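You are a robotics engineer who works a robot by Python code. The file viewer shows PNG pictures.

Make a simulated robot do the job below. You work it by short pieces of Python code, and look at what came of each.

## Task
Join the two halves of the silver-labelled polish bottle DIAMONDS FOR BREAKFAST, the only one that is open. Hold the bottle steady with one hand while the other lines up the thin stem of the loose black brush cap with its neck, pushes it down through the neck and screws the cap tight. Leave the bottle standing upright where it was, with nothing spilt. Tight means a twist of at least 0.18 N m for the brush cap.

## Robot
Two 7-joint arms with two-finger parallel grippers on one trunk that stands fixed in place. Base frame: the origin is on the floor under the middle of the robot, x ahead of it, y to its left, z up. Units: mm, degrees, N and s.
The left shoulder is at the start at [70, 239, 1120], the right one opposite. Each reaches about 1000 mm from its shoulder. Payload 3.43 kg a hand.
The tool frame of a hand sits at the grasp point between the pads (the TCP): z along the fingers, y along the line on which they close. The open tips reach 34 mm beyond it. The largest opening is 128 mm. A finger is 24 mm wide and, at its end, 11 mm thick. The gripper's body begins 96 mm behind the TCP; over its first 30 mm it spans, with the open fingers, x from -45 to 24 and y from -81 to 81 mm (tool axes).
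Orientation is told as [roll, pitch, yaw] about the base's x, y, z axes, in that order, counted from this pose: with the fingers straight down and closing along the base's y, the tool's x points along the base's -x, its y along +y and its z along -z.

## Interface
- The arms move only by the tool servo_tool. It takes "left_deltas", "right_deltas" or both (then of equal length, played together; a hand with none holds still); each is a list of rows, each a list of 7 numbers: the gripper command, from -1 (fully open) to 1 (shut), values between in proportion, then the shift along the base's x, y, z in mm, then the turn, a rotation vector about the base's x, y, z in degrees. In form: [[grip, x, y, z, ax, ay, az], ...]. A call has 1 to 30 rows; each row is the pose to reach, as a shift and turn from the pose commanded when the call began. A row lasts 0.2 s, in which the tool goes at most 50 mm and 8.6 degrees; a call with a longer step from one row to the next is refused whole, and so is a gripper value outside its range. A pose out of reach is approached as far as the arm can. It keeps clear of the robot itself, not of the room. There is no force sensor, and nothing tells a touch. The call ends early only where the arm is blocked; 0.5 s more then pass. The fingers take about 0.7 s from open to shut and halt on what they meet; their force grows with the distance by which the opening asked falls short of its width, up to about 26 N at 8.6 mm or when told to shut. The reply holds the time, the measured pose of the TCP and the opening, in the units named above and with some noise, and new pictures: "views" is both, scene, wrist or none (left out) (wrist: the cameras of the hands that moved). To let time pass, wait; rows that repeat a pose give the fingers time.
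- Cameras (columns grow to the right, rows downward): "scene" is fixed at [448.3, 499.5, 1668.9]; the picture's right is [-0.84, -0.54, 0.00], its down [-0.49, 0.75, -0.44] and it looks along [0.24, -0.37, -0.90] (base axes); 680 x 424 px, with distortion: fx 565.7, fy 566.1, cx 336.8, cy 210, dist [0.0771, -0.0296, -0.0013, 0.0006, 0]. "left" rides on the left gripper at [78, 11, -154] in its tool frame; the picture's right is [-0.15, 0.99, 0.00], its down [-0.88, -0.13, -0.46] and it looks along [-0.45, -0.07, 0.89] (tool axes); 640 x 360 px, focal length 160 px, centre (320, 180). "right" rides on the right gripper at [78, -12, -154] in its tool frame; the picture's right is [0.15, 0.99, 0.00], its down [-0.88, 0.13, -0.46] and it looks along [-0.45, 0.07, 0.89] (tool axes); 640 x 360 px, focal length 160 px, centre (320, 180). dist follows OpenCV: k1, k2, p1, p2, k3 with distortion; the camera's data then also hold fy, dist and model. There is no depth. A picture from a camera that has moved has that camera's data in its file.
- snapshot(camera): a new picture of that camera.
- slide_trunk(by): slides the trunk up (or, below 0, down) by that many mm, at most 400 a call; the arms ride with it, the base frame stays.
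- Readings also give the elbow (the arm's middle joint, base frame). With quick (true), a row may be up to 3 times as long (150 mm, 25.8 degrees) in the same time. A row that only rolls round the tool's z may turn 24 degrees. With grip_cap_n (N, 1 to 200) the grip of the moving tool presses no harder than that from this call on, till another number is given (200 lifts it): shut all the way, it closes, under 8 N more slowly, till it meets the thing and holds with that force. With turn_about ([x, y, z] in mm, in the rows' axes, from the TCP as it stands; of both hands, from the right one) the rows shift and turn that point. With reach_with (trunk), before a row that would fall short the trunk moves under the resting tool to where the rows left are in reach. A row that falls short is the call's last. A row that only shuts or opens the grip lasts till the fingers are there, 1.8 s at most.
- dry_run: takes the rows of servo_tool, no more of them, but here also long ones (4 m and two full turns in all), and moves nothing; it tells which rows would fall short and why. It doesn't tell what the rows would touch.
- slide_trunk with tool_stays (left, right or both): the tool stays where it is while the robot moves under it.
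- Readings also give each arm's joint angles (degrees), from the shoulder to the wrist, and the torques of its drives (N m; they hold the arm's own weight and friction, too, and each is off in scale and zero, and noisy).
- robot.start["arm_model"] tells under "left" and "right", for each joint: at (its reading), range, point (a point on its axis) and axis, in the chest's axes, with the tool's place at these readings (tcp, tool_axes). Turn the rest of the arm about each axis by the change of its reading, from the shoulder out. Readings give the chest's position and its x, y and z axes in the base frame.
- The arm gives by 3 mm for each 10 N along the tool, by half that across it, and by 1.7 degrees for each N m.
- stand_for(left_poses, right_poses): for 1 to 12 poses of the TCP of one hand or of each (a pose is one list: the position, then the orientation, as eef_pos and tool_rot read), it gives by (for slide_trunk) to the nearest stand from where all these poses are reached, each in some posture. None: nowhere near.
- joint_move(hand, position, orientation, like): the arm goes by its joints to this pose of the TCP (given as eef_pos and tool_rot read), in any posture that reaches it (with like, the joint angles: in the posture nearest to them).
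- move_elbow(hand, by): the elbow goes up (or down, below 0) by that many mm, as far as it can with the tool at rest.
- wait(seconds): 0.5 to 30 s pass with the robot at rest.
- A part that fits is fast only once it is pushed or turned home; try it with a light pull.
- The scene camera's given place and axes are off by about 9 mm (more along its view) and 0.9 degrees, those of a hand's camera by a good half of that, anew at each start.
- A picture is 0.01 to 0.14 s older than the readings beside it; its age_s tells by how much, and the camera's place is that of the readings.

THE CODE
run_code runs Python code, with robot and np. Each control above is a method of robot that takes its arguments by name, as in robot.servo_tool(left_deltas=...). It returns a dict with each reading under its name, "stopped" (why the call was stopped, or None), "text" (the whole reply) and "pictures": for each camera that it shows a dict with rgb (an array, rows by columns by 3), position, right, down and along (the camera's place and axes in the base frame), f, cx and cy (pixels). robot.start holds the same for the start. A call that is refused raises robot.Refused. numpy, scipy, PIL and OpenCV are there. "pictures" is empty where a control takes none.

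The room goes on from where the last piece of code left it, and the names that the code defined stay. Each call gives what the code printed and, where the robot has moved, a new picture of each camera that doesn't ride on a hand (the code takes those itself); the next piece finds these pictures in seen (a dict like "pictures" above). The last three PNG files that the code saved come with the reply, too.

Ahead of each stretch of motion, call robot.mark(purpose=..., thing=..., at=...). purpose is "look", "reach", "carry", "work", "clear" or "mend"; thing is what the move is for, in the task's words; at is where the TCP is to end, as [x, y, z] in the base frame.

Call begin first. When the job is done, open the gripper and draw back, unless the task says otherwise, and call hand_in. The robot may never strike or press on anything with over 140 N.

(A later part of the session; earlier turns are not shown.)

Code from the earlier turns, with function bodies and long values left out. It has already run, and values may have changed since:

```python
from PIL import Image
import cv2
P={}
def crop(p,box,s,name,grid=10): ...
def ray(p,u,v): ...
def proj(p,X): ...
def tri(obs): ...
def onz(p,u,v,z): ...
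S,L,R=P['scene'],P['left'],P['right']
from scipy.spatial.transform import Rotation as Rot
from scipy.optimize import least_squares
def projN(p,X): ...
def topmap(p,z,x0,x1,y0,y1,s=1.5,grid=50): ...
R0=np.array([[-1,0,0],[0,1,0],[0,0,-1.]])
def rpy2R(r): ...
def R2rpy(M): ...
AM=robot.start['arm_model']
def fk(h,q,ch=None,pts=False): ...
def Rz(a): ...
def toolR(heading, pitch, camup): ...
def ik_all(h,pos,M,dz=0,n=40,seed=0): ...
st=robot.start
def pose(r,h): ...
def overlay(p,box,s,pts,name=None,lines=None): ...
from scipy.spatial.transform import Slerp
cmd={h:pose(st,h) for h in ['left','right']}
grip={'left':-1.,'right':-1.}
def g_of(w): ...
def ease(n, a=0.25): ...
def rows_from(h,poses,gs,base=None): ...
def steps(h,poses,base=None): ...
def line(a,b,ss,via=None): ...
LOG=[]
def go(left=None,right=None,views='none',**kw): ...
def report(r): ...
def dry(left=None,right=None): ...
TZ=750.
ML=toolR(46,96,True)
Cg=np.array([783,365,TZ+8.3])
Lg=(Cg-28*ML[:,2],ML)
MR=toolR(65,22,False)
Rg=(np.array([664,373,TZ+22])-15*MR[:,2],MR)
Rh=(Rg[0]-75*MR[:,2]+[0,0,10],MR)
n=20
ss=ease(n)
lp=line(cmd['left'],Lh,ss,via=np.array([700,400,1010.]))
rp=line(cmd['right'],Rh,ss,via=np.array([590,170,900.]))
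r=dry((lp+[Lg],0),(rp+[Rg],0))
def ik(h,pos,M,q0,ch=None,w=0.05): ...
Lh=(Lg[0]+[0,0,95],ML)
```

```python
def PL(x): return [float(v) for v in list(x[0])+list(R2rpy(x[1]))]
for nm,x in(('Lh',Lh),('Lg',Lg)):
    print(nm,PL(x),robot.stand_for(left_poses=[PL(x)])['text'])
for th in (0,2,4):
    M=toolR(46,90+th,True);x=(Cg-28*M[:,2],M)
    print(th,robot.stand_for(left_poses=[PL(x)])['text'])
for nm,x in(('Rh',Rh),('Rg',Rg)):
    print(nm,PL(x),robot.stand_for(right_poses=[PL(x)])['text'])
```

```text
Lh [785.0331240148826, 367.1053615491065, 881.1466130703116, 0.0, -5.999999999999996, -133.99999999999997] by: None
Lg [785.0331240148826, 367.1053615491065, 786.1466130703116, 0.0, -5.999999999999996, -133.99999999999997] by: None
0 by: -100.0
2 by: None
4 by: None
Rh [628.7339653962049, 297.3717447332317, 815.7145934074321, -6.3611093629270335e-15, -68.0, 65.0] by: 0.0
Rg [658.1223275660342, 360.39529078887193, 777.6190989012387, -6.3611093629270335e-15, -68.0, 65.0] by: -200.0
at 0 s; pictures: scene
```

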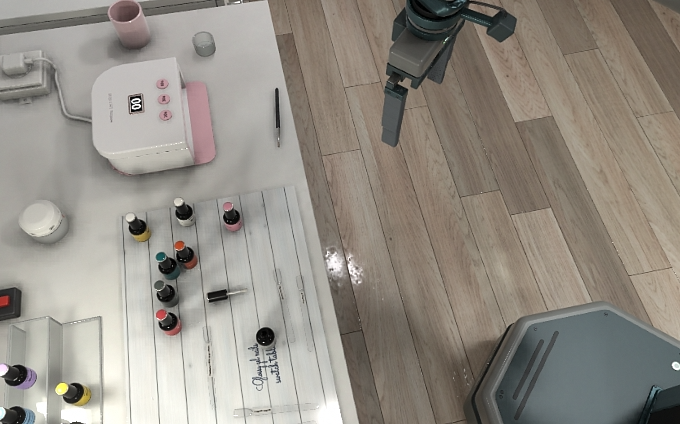

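```python
Lh=(Lg[0]+[0,0,75],ML)
for via in ([450,600,850],[380,500,850],[600,560,860],[500,300,900],[560,250,1000],[650,560,1000]):
    lp=line(cmd['left'],Lh,ease(24),via=np.array(via,float))
    print(via,end=' ');r=dry((lp+[Lg],0))
```

```text
[450, 600, 850] every row is in reach
[380, 500, 850] left hand would fall short: row 21, 22, 23, 24, 25 (row 21: joint 1, 2 at its end (1 is at the shoulder); short by 30.0 mm and 5.0 degrees; another posture of the arm reaches the last pose; with reach_with the robot looks for a place from which the rows are in reach)
[600, 560, 860] left hand would fall short: row 19, 20, 21, 22, 23, 24, 25 (row 19: joint 1, 2 at its end (1 is at the shoulder); short by 17.0 mm and 4.0 degrees; another posture of the arm reaches the last pose; with reach_with the robot looks for a place from which the rows are in reach)
[500, 300, 900] left hand would fall short: row 20, 21, 22, 23, 24, 25 (row 20: joint 1, 2 at its end (1 is at the shoulder); short by 24.0 mm and 6.0 degrees; another posture of the arm reaches the last pose; with reach_with the robot looks for a place from which the rows are in reach)
[560, 250, 1000] left hand would fall short: row 19, 20, 21, 22, 23, 24, 25 (row 19: joint 1, 2 at its end (1 is at the shoulder); short by 7.0 mm and 2.0 degrees; another posture of the arm reaches the last pose; with reach_with the robot looks for a place from which the rows are in reach)
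[650, 560, 1000] left hand would fall short: row 19, 20, 21, 22, 23, 24, 25 (row 19: joint 1, 2 at its end (1 is at the shoulder); short by 17.0 mm and 4.0 degrees; another posture of the arm reaches the last pose; with reach_with the robot looks for a place from which the rows are in reach)
at 0 s; pictures: scene
```

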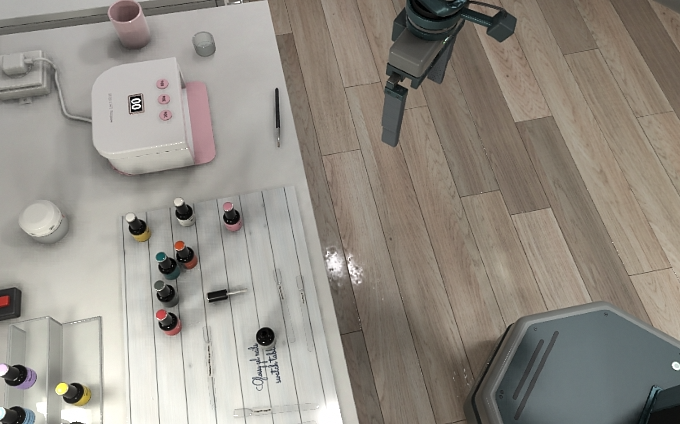

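```python
qs=np.array(st['left_joint angles'])
for tgt in ([775,367,930],[760,367,950],[740,375,950]):
  for q0 in ([88,28,-85,41,89,-93,-122],[80,28,-65,41,70,-93,-122]):
    q1,e=ik('left',np.array(tgt,float),ML,q0);zs=[]
    for s in np.linspace(0,1,21):
        p,M=fk('left',qs+(q1-qs)*s);tips=[p+M@np.array([0,y,34]) for y in(-75,75)];lo=min(tips,key=lambda v:v[2]);zs.append(lo)
    print(tgt,q1,round(e,2),'lowest tip',min(zs,key=lambda v:v[2]),'elbow',fk('left',q1,pts=True)[2][3])
```

```text
[775, 367, 930] [  91.6   29.8  -84.1   42.3   91.1  -98.7 -121. ] 0.0 lowest tip [725.1 460.3 824.1] elbow [ 457.7  424.8 1134.4]
[775, 367, 930] [  85.4   28.2  -64.    42.3   74.5 -105.8 -121.9] 0.01 lowest tip [609.7 475.3 845.4] elbow [ 461.2  416.9 1102.7]
[760, 367, 950] [  92.9   32.8  -83.7   48.8   92.  -100.3 -117.3] 0.02 lowest tip [688.  485.9 844.2] elbow [ 447.   445.  1142.7]
[760, 367, 950] [  85.6   31.   -63.4   48.8   76.1 -108.4 -118.1] 0.02 lowest tip [593.9 474.1 864.7] elbow [ 452.3  435.7 1105.5]
[740, 375, 950] [  92.6   36.9  -83.5   56.2   92.7 -100.4 -113.9] 0.03 lowest tip [693.2 460.9 854.3] elbow [ 431.3  471.7 1140.2]
[740, 375, 950] [  84.1   34.9  -62.8   56.3   77.8 -109.4 -114.7] 0.03 lowest tip [572.3 477.4 872.2] elbow [ 437.7  461.2 1097.3]
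at 0 s; pictures: none, as the robot has not moved
```

```python
tgt=np.array([752,368,950.])
q1,e=ik('left',tgt,ML,[88,34,-75,52,85,-103,-116]);print(q1,e)
robot.mark(purpose='reach',thing='black brush cap',at=[float(v) for v in Lg[0]])
r=robot.joint_move(hand='left',position=[float(v) for v in tgt],orientation=[float(v) for v in R2rpy(ML)],like=[float(v) for v in q1])
cmd['left']=(tgt,ML);LOG.append(r);report(r)
V=[]  # views: dict(h,p,pose,w)
for h in['left','right']: V.append(dict(h=h,p=P[h],pose=pose(st,h),w=st[h+'_width']))
def snap(h,n=3):
    rs=[robot.snapshot(camera=h) for _ in range(n)]
    p=dict(rs[-1]['pictures'][h]);p['rgb']=np.mean([x['pictures'][h]['rgb'] for x in rs],0).round().astype(np.uint8)
    if h=='scene': return p
    for k in('position','right','down','along'): p[k]=np.mean([x['pictures'][h][k] for x in rs],0)
    if h+'_eef_pos' in rs[0]:
        ps=[pose(x,h) for x in rs];po=(np.mean([a[0] for a in ps],0),Rot.from_matrix([a[1] for a in ps]).mean().as_matrix());w=np.mean([x[h+'_width'] for x in rs])
    else:
        po=pose(LOG[-1],h);w=LOG[-1][h+'_width']
    v=dict(h=h,p=p,pose=po,w=w);V.append(v);return v
v=snap('left');print(robot.snapshot(camera='left').keys())
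overlay(v['p'],(0,0,640,360),2,[],'l1.png');
```

```text
[  89.2   33.9  -74.5   52.2   85.6 -104.1 -115.6] 0.0007076386312053749
t 5.3 stopped None chest [6.3, 0.6, 1130.3]
left [752.6 368.1 949.8] err [ 0.6  0.1 -0.2] roterr [-0.21, 0.07, 0.11] w 128.2 q [88.3, 35.0, -73.9, 54.5, 85.7, -103.8, -114.3] tau [33.16, 1.37, 10.74, 3.22, 0.13, 0.28, -0.19] elbow [438.6, 458.3, 1127.2]
right [ 638.1  -11.1 1003.3] err [ 0.2 -0.1  0. ] roterr [0.0, 0.1, 0.0] w 127.9 q [88.8, 12.3, -69.9, 83.6, -93.8, 109.6, -109.6] tau [19.36, -0.7, 6.2, -0.45, -0.24, 0.15, 0.34] elbow [497.2, -300.8, 1131.3]
dict_keys(['stopped', 'text', 'taken', 'pictures'])
at 5 s; pictures: scene, l1.png
```

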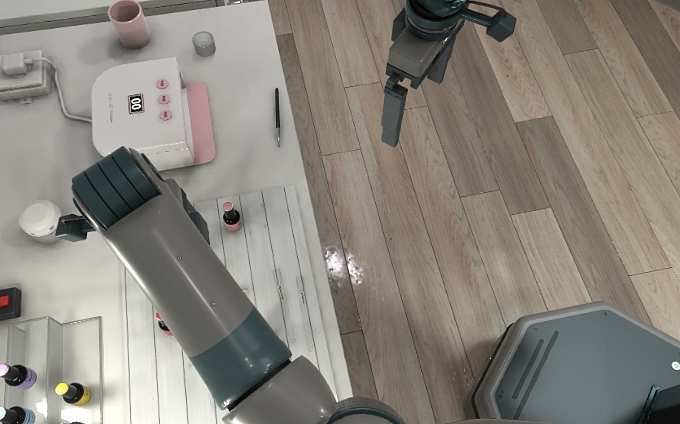

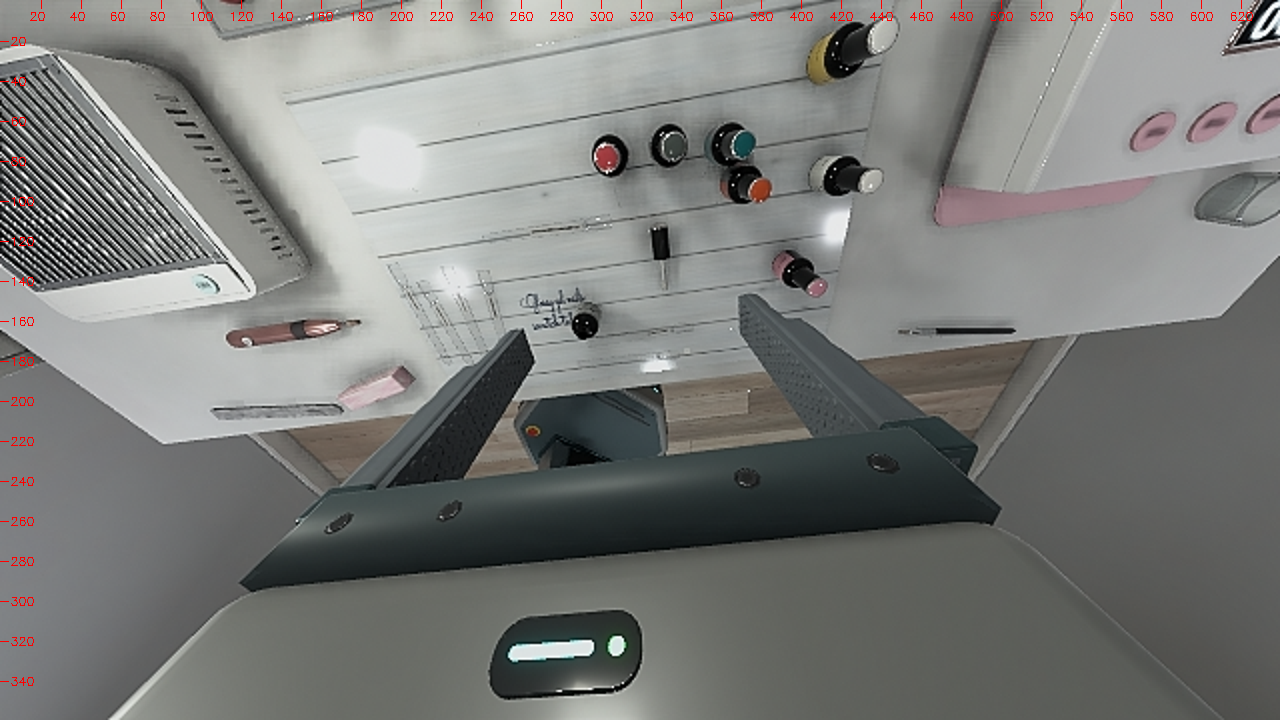

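```python
L1=V[-1]['p']
overlay(L1,(280,0,460,180),7,[],'a.png');overlay(L1,(130,30,310,200),7,[],'b.png');overlay(S,(110,175,310,345),6,[],'c.png');
```

```text
at 5 s; pictures: a.png, b.png, c.png
```

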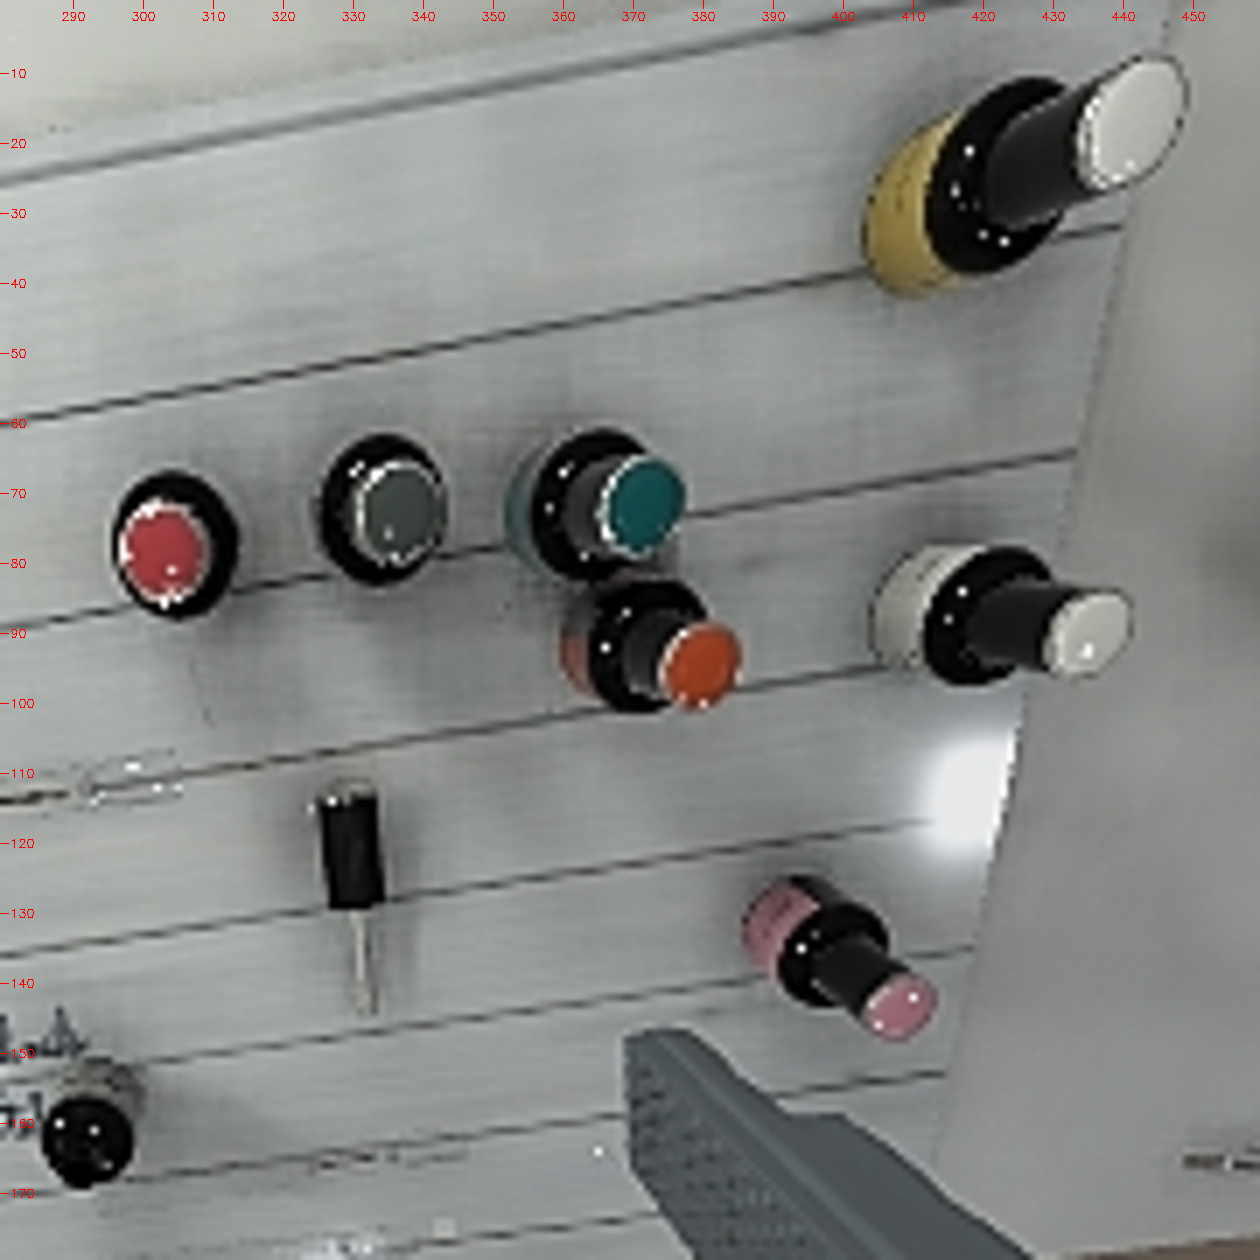

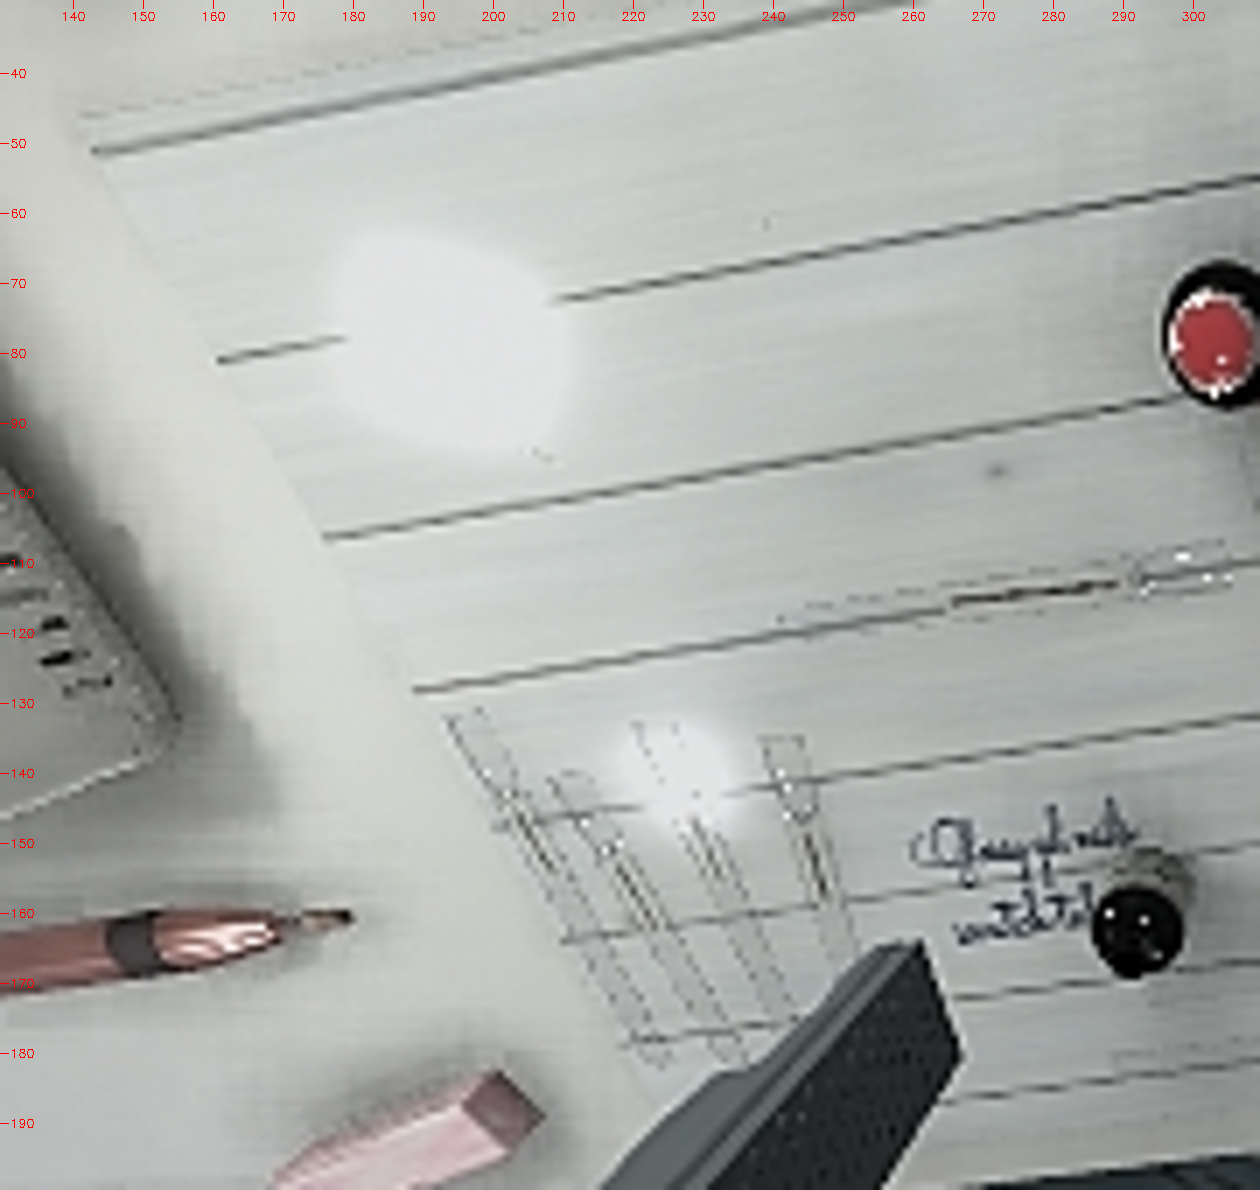

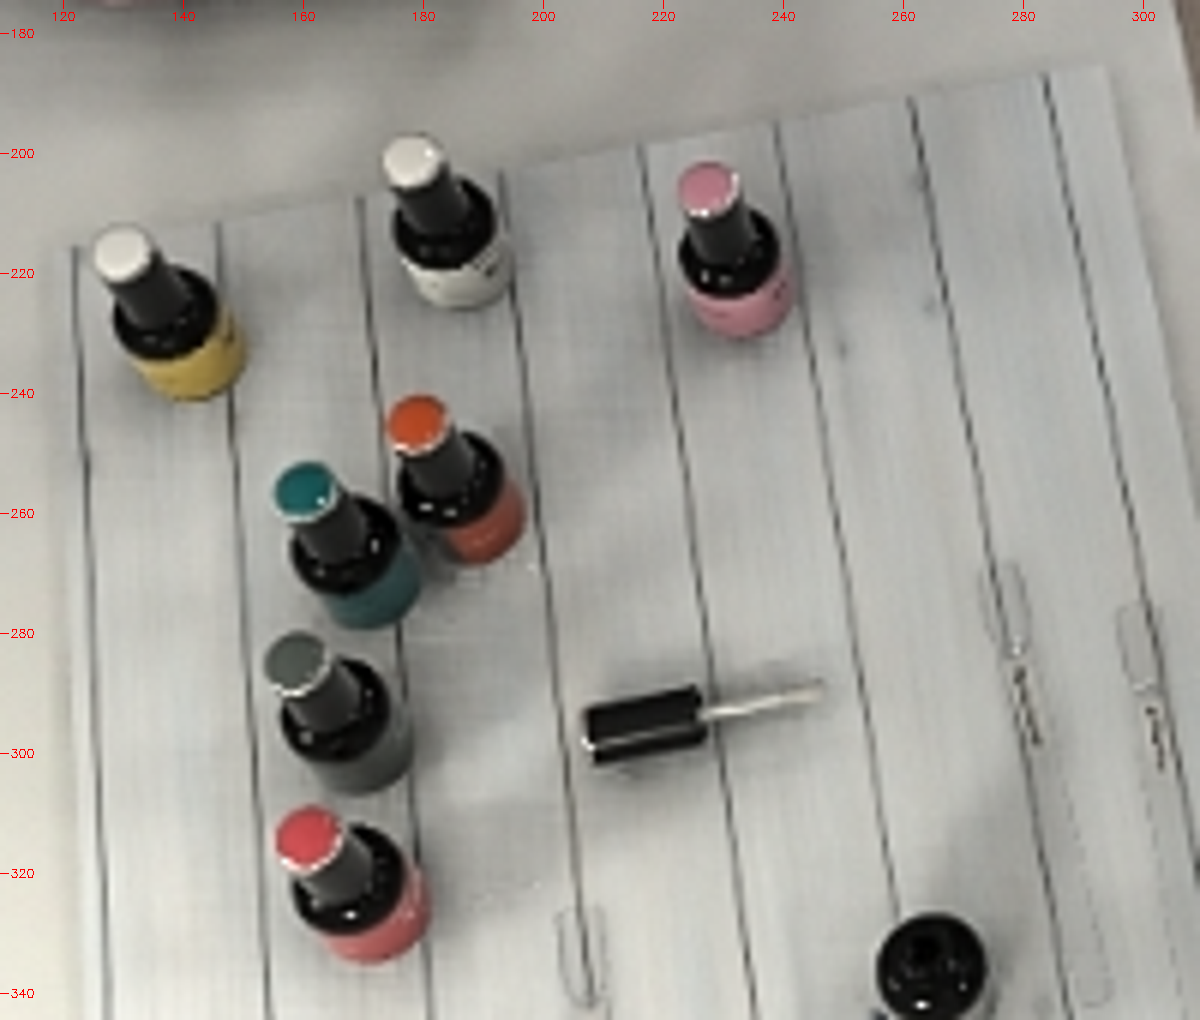

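```python
overlay(R,(430,60,630,290),5,[],'a.png');overlay(L,(280,100,400,230),8,[],'b.png');overlay(R,(270,160,430,260),8,[],'c.png');
```

```text
at 5 s; pictures: a.png, b.png, c.png
```

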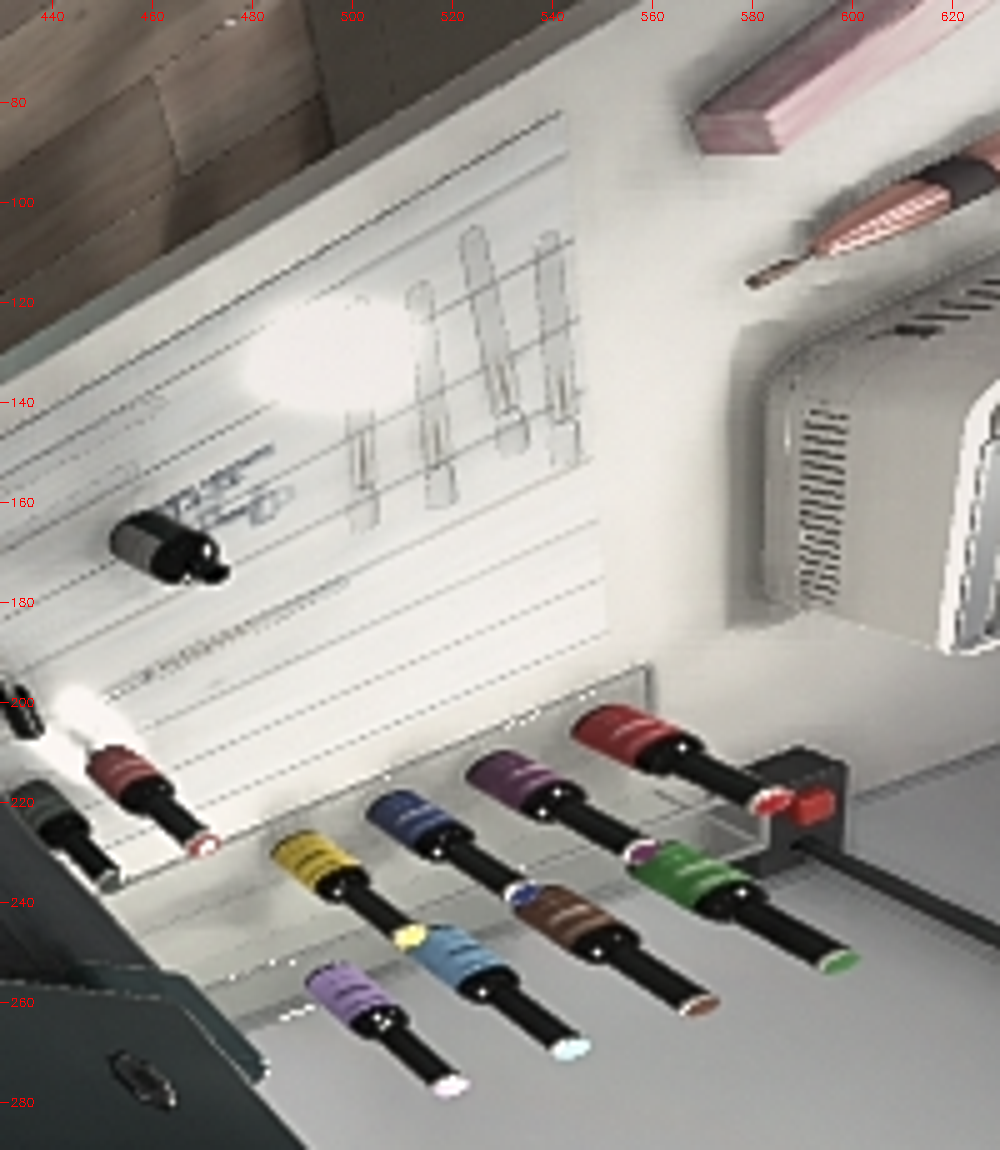

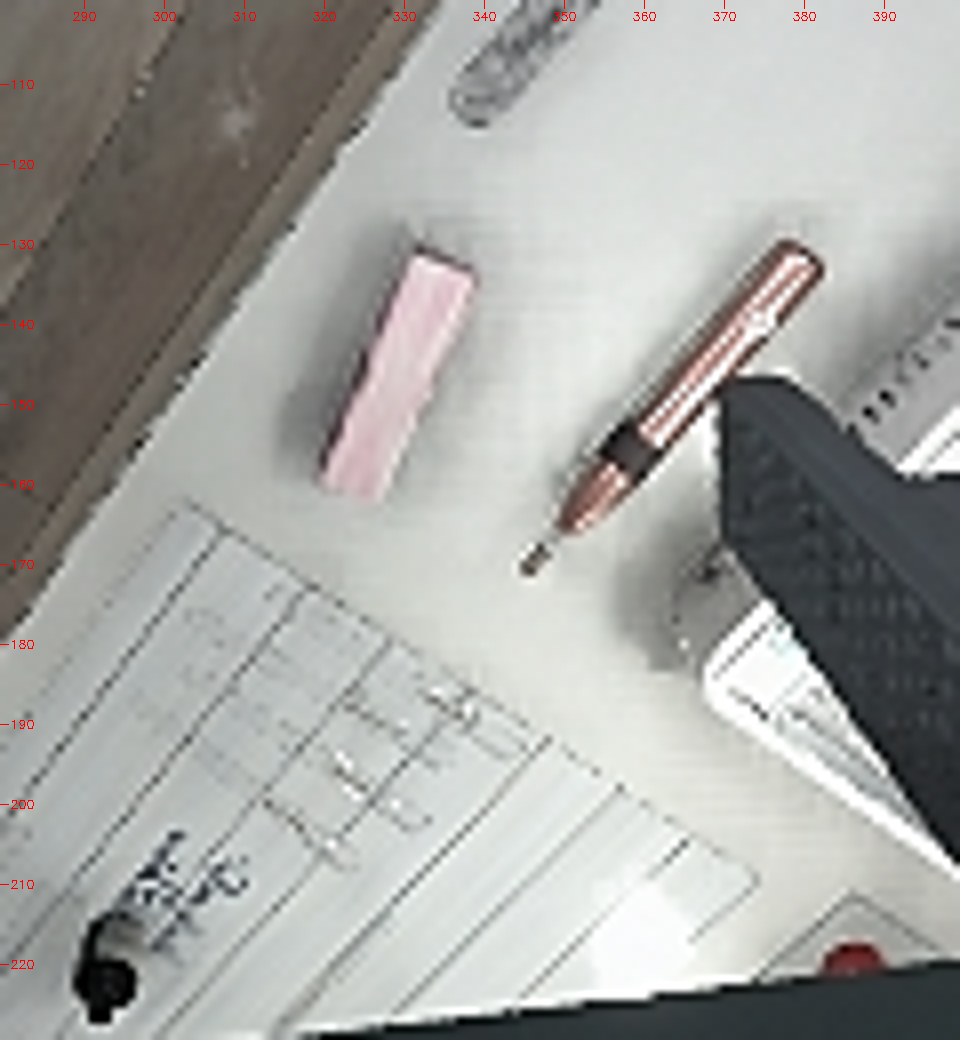

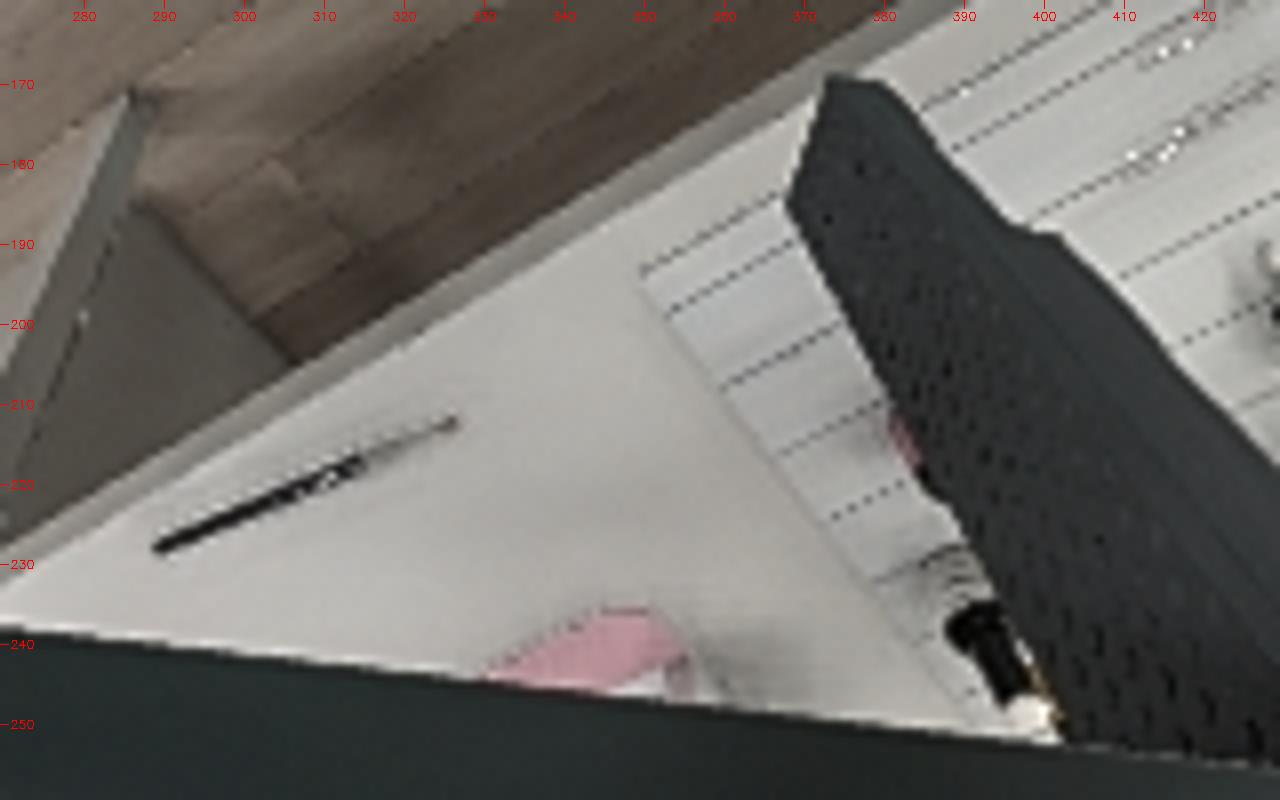

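```python
VW={'S':dict(h='scene',p=S),'L0':V[0],'R0':V[1],'L1':V[2]}
OBS={
'S':dict(r1=(283.7,187),r2=(261.2,190.8),r3=(238.7,195),r4=(216,198.8),r5=(192.8,203.2),r6=(169.2,207.5),r7=(145.7,211.7),
   Tred=(161,314.3),Tgrey=(159,284.7),Tteal=(160.5,256.3),Torange=(179,245),Twhite=(178.4,201.2),Tpink=(227.4,205.8),Tyellow=(130,216.6),
   artend=(276.8,88.5),cend=(207.6,297.3),ctip=(246.5,289.7),neck=(263.8,332.3)),
'L1':dict(r7=(439.5,32),r6=(433.2,64.3),r3=(418.5,134.8),r2=(414.5,152.8),l8=(142.7,51.2),l7=(160.6,81),l6=(175.8,106.4),l5=(188.7,128.2),l4=(199.7,147.8),l3=(209.6,164.1),l2=(218,179),
   Tred=(302.8,78.3),Tgrey=(336.6,72.7),Tteal=(371.3,71.6),Torange=(379.6,94.6),Twhite=(435,89.8),Tpink=(408,143.2),Tyellow=(441.3,17),pen=(179.6,160.5),cend=(329,113),ctip=(332.2,144.3),neck=(291.2,166.3)),
'L0':dict(l1=(307.5,165.7),l2=(318.2,172.7),l3=(328.3,179.2),l4=(338.3,185.5),l5=(348.3,191.7),l6=(357.2,198),l7=(365.4,204.3),l8=(373.8,210),pen=(345.3,170.8),neck=(292,226)),
'R0':dict(l1=(543,89.7),l2=(544.5,107.7),l3=(545.7,123.3),l4=(547,137.7),l5=(548,151),l6=(549.3,163.5),l7=(550.3,175),l8=(551.2,185.7),r1=(352.7,199),r2=(359.5,208.3),r3=(366.3,216.6),r4=(372.8,224.6),r5=(378.8,232),
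   Tred=(470.5,228.7),Tgrey=(451.3,235.5),pen=(579.3,116.4),artend=(288.7,228.2),cend=(435.5,205.5),ctip=(427.5,189.5),neck=(472.8,174.2))}
# finger tip corners: view, sx, sy, u, v
FIN=[('L0',1,-1,260.8,164),('L0',-1,-1,267,180.3),('L0',1,1,369.5,149),('L0',-1,1,369.8,167.5),
     ('R0',1,-1,264.3,152.8),('R0',-1,-1,264.3,170.3),('R0',1,1,372.8,169),('R0',-1,1,367.8,185)]
def corr(p,e):
    A=np.stack([p['right'],p['down'],p['along']],1);U,_,Vt=np.linalg.svd(A);A=U@Vt
    q=dict(p);q['position']=p['position']+A@e[:3];A2=A@Rot.from_rotvec(e[3:6],degrees=True).as_matrix()
    q['right'],q['down'],q['along']=A2.T;return q
def BA(verbose=True,sf=0.7):
    names=sorted({k for o in OBS.values() for k in o});vs=list(OBS);hs=['scene','left','right']
    X0=np.array([tri([(VW[v]['p'],*OBS[v][k]) for v in vs if k in OBS[v]])[0] if sum(k in OBS[v] for v in vs)>1 else onz(*[(VW[v]['p'],*OBS[v][k]) for v in vs if k in OBS[v]][0],750) for k in names])
    nv=len(vs)
    def un(x): return x[:18].reshape(3,6),x[18:18+6*nv].reshape(nv,6),x[18+6*nv:23+6*nv],x[23+6*nv:].reshape(-1,3)
    def f(x,det=False):
        E,D,g,X=un(x);res=[(E[0]/[6,6,9,.6,.6,.6]),(E[1]/[3,3,5,.35,.35,.35]),(E[2]/[3,3,5,.35,.35,.35]),(D/[.5,.5,.5,.1,.1,.1]).ravel(),[(g[2])/4,(g[3]-12)/1,(g[4]-34)/1]]
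        dd={}
        for i,v in enumerate(vs):
            q=corr(VW[v]['p'],E[hs.index(VW[v]['h'])]+D[i]);ks=list(OBS[v])
            e=projN(q,X[[names.index(k) for k in ks]])-np.array([OBS[v][k] for k in ks]);res.append(e.ravel()/0.45);dd[v]=dict(zip(ks,e.round(1).tolist()))
        for v,sx,sy,u,w in FIN:
            q=corr(VW[v]['p'],E[hs.index(VW[v]['h'])]);t,M=VW[v]['pose']
            e=projN(q,t+M@np.array([sx*g[3],sy*(VW[v]['w']/2+g[2]),g[4]]))-[u,w];res.append(e/sf);dd.setdefault('fin',[]).append(e.round(1).tolist())
        for k,Xk in zip(names,X):
            if k[0] in 'lrm' and k[1].isdigit(): res.append([(Xk[2]-g[0])/0.1])
            if k[0]=='T': res.append([(Xk[2]-g[1])/0.2])
        return dd if det else np.concatenate(res)
    x0=np.r_[np.zeros(18+6*nv),750,825,0,12,34,X0.ravel()]
    s=least_squares(f,x0,loss='soft_l1',f_scale=2.0);E,D,g,X=un(s.x)
    sd=np.sqrt(np.diag(np.linalg.inv(s.jac.T@s.jac)));sE,_,sg,sX=un(sd)
    if verbose:
        print('cost',s.cost,'E',E.round(2).tolist());print('table,top,delta,hw,tipz',g,'+-',sg)
        for k,Xk,sk in zip(names,X,sX):
            if not(k[0] in 'lrm' and k[1].isdigit()): print(k,Xk,sk)
        dd=f(s.x,True)
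        for v in vs: print(v,{k:e for k,e in dd[v].items() if np.hypot(*e)>0.6})
        print(dd['fin'])
    return dict(zip(hs,E)),g,dict(zip(names,X)),dict(zip(vs,D))
E,G,X,D=BA()
```

```text
cost 29.58177706678867 E [[-1.03, -2.31, -8.64, 0.71, 0.35, -0.3], [6.36, 0.97, 5.31, -0.61, -0.23, 0.39], [1.44, -2.65, 6.32, 0.01, 0.1, -0.42]]
table,top,delta,hw,tipz [750.8 820.7   1.8  11.5  33.6] +- [2.  2.1 0.9 0.4 1. ]
Tgrey [842.9 396.5 820.7] [1.2 1.2 2.1]
Torange [861.2 327.2 820.7] [1.2 1.2 2.1]
Tpink [840.3 227.2 820.7] [1.3 1.3 2.1]
Tred [808.6 431.  820.7] [1.1 1.2 2.1]
Tteal [873.2 358.6 820.7] [1.2 1.2 2.1]
Twhite [915.3 265.6 820.7] [1.4 1.3 2.1]
Tyellow [962.9 331.5 820.7] [1.6 1.3 2.1]
artend [954.3 -64.8 751.8] [3.3 2.2 3.7]
cend [788.2 361.7 760.4] [1.1 1.1 2.3]
ctip [742.3 315.4 758.1] [1.1 1.  2.3]
neck [664.5 365.4 800.9] [1.  1.  2.2]
pen [503.9 569.4 757. ] [1.3 1.5 2.2]
S {}
L1 {}
L0 {'l5': [-0.4, 0.6]}
R0 {'r5': [-0.2, 0.6], 'Tred': [-0.6, -0.5]}
[[0.6, 0.7], [0.2, 0.7], [0.6, -0.6], [0.5, -1.1], [0.4, -0.2], [0.4, 0.1], [0.2, -0.2], [-0.2, 0.0]]
at 5 s; pictures: none, as the robot has not moved
```

```python
TZ=751.
ML=toolR(45.2,96,True);Cg=np.array([781.5,355.0,TZ+8.3])
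Lg=(Cg-28*ML[:,2],ML);Lh=(Lg[0]+[0,0,30],ML)
Bxy=np.array([664.5,365.4])
MR=toolR(65,22,False);Rg=(np.r_[Bxy,TZ+21]-17*MR[:,2],MR)
Rh=(Rg[0]-58*MR[:,2]+[0,0,3],MR)
n=18;ss=ease(n)
lp=line(cmd['left'],Lh,ss,via=np.array([783,357,900.]));rp=line(cmd['right'],Rh,ss,via=np.array([590,170,880.]))
gl=np.interp(np.arange(n),[0,7],[-0.9,g_of(38)]);gr=np.interp(np.arange(n),[0,12],[-0.95,g_of(58)])
print(steps('left',lp),steps('right',rp),Lh[0],Rh[0])
r=dry((lp+[Lg],0),(rp+[Rg],0))
if 'every row is in reach' in r['text']:
    robot.mark(purpose='reach',thing='silver-labelled polish bottle (right hand) and black brush cap (left hand)',at=[float(v) for v in Rh[0]])
    r=go((lp,gl),(rp,gr))
    VW['L2']=snap('left');VW['R2']=snap('right')
    overlay(VW['L2']['p'],(0,0,640,360),2,[],'a.png');overlay(VW['R2']['p'],(0,0,640,360),2,[],'b.png')
```

```text
(np.float64(10.409280222785668), np.float64(0.05424188490550968)) (np.float64(28.234849699808226), np.float64(6.188577162502599)) [783.6 357.1 817.1] [635.1 302.4 803.1]
every row is in reach
t 10.3 stopped None chest [6.1, 1.7, 1134.1]
left [784.1 356.5 816.8] err [ 0.5 -0.6 -0.3] roterr [-0.42, 0.14, 0.02] w 38.1 q [79.1, 26.9, -73.9, 38.9, 80.5, -92.5, -124.0] tau [34.44, 2.69, 8.02, 3.52, 0.12, 0.46, -0.17] elbow [460.3, 403.7, 1066.8]
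right [632.3 302.5 804.9] err [-2.8  0.1  1.8] roterr [-0.24, -0.05, -0.07] w 57.7 q [63.3, 2.2, -90.2, 81.5, -156.4, 22.8, -136.6] tau [16.25, -4.13, 5.81, 2.27, -0.73, -0.65, 0.44] elbow [450.4, -222.8, 941.3]
at 10 s; pictures: scene, a.png, b.png
```

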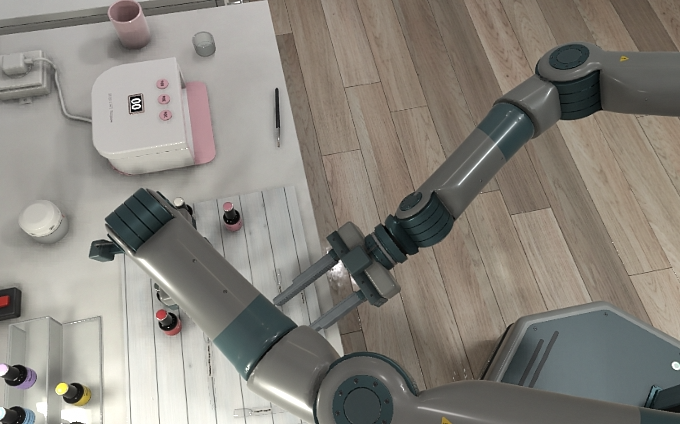

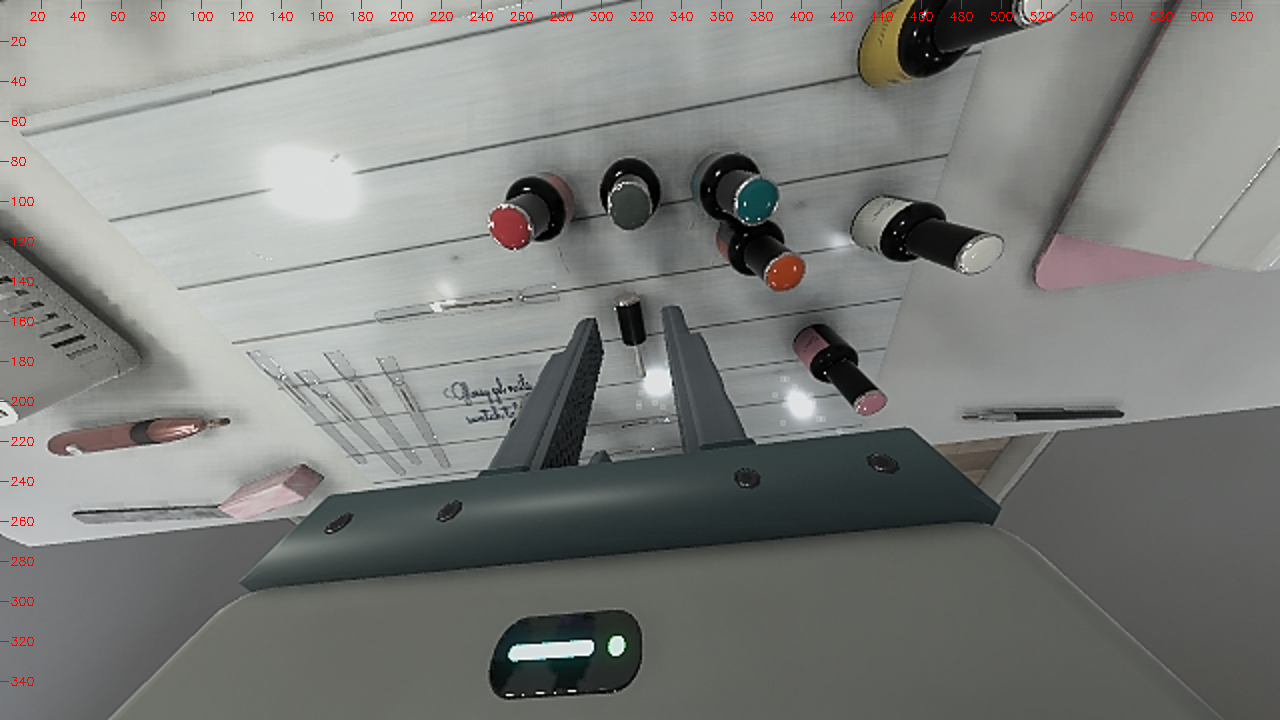

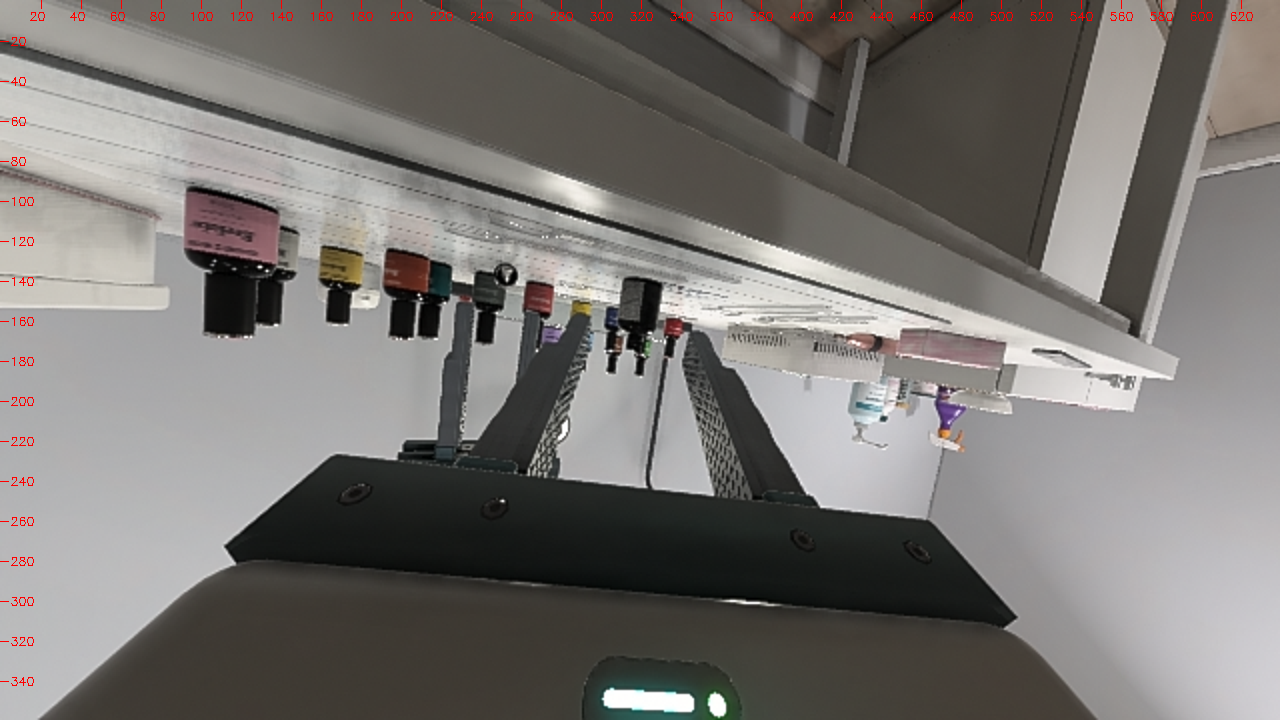

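```python
def cam(v): return corr(VW[v]['p'],E[VW[v]['h']])
def gam(p,g=0.7):
    q=dict(p);q['rgb']=(255*(p['rgb']/255.)**g).astype(np.uint8);return q
for v,box,s,n in(('L2',(235,70,415,215),7,'a.png'),('R2',(185,120,355,195),8,'b.png'),('L2',(0,50,240,250),5,'c.png')):
    overlay(gam(VW[v]['p']),box,s,projN(cam(v),np.array(list(X.values()))),n)
for v in('L2','R2'): print({k:projN(cam(v),x).round(1).tolist() for k,x in X.items()})
```

```text
{'Tgrey': [315.0, 103.4], 'Torange': [392.2, 136.3], 'Tpink': [434.7, 201.3], 'Tred': [254.4, 113.4], 'Tteal': [378.0, 100.4], 'Twhite': [489.5, 127.6], 'Tyellow': [526.2, -7.3], 'artend': [559.2, 207.8], 'cend': [312.9, 150.0], 'ctip': [320.5, 188.2], 'l1': [186.3, 241.4], 'l2': [172.5, 227.8], 'l3': [156.9, 212.3], 'l4': [138.1, 194.0], 'l5': [115.3, 171.4], 'l6': [87.7, 144.2], 'l7': [53.3, 110.2], 'l8': [8.8, 66.5], 'neck': [260.9, 225.2], 'pen': [113.1, 209.8], 'r1': [430.1, 212.9], 'r2': [436.0, 195.2], 'r3': [442.8, 174.1], 'r4': [450.9, 149.1], 'r5': [460.7, 117.8], 'r6': [474.2, 77.7], 'r7': [490.7, 26.0]}
{'Tgrey': [242.2, 170.9], 'Torange': [200.9, 168.1], 'Tpink': [115.3, 166.3], 'Tred': [266.7, 173.7], 'Tteal': [214.1, 168.0], 'Twhite': [132.2, 160.9], 'Tyellow': [169.1, 160.9], 'artend': [1359.7, 414.7], 'cend': [253.2, 140.0], 'ctip': [253.9, 133.6], 'l1': [459.9, 162.3], 'l2': [431.2, 161.6], 'l3': [410.0, 161.0], 'l4': [393.4, 160.5], 'l5': [379.4, 160.2], 'l6': [368.2, 159.9], 'l7': [358.7, 159.6], 'l8': [350.7, 159.4], 'neck': [316.6, 174.5], 'pen': [417.8, 167.2], 'r1': [-370.3, -56.6], 'r2': [-105.4, 34.4], 'r3': [1.8, 71.2], 'r4': [58.8, 90.7], 'r5': [95.6, 103.3], 'r6': [119.8, 111.7], 'r7': [137.9, 117.8]}
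at 10 s; pictures: a.png, b.png, c.png
```

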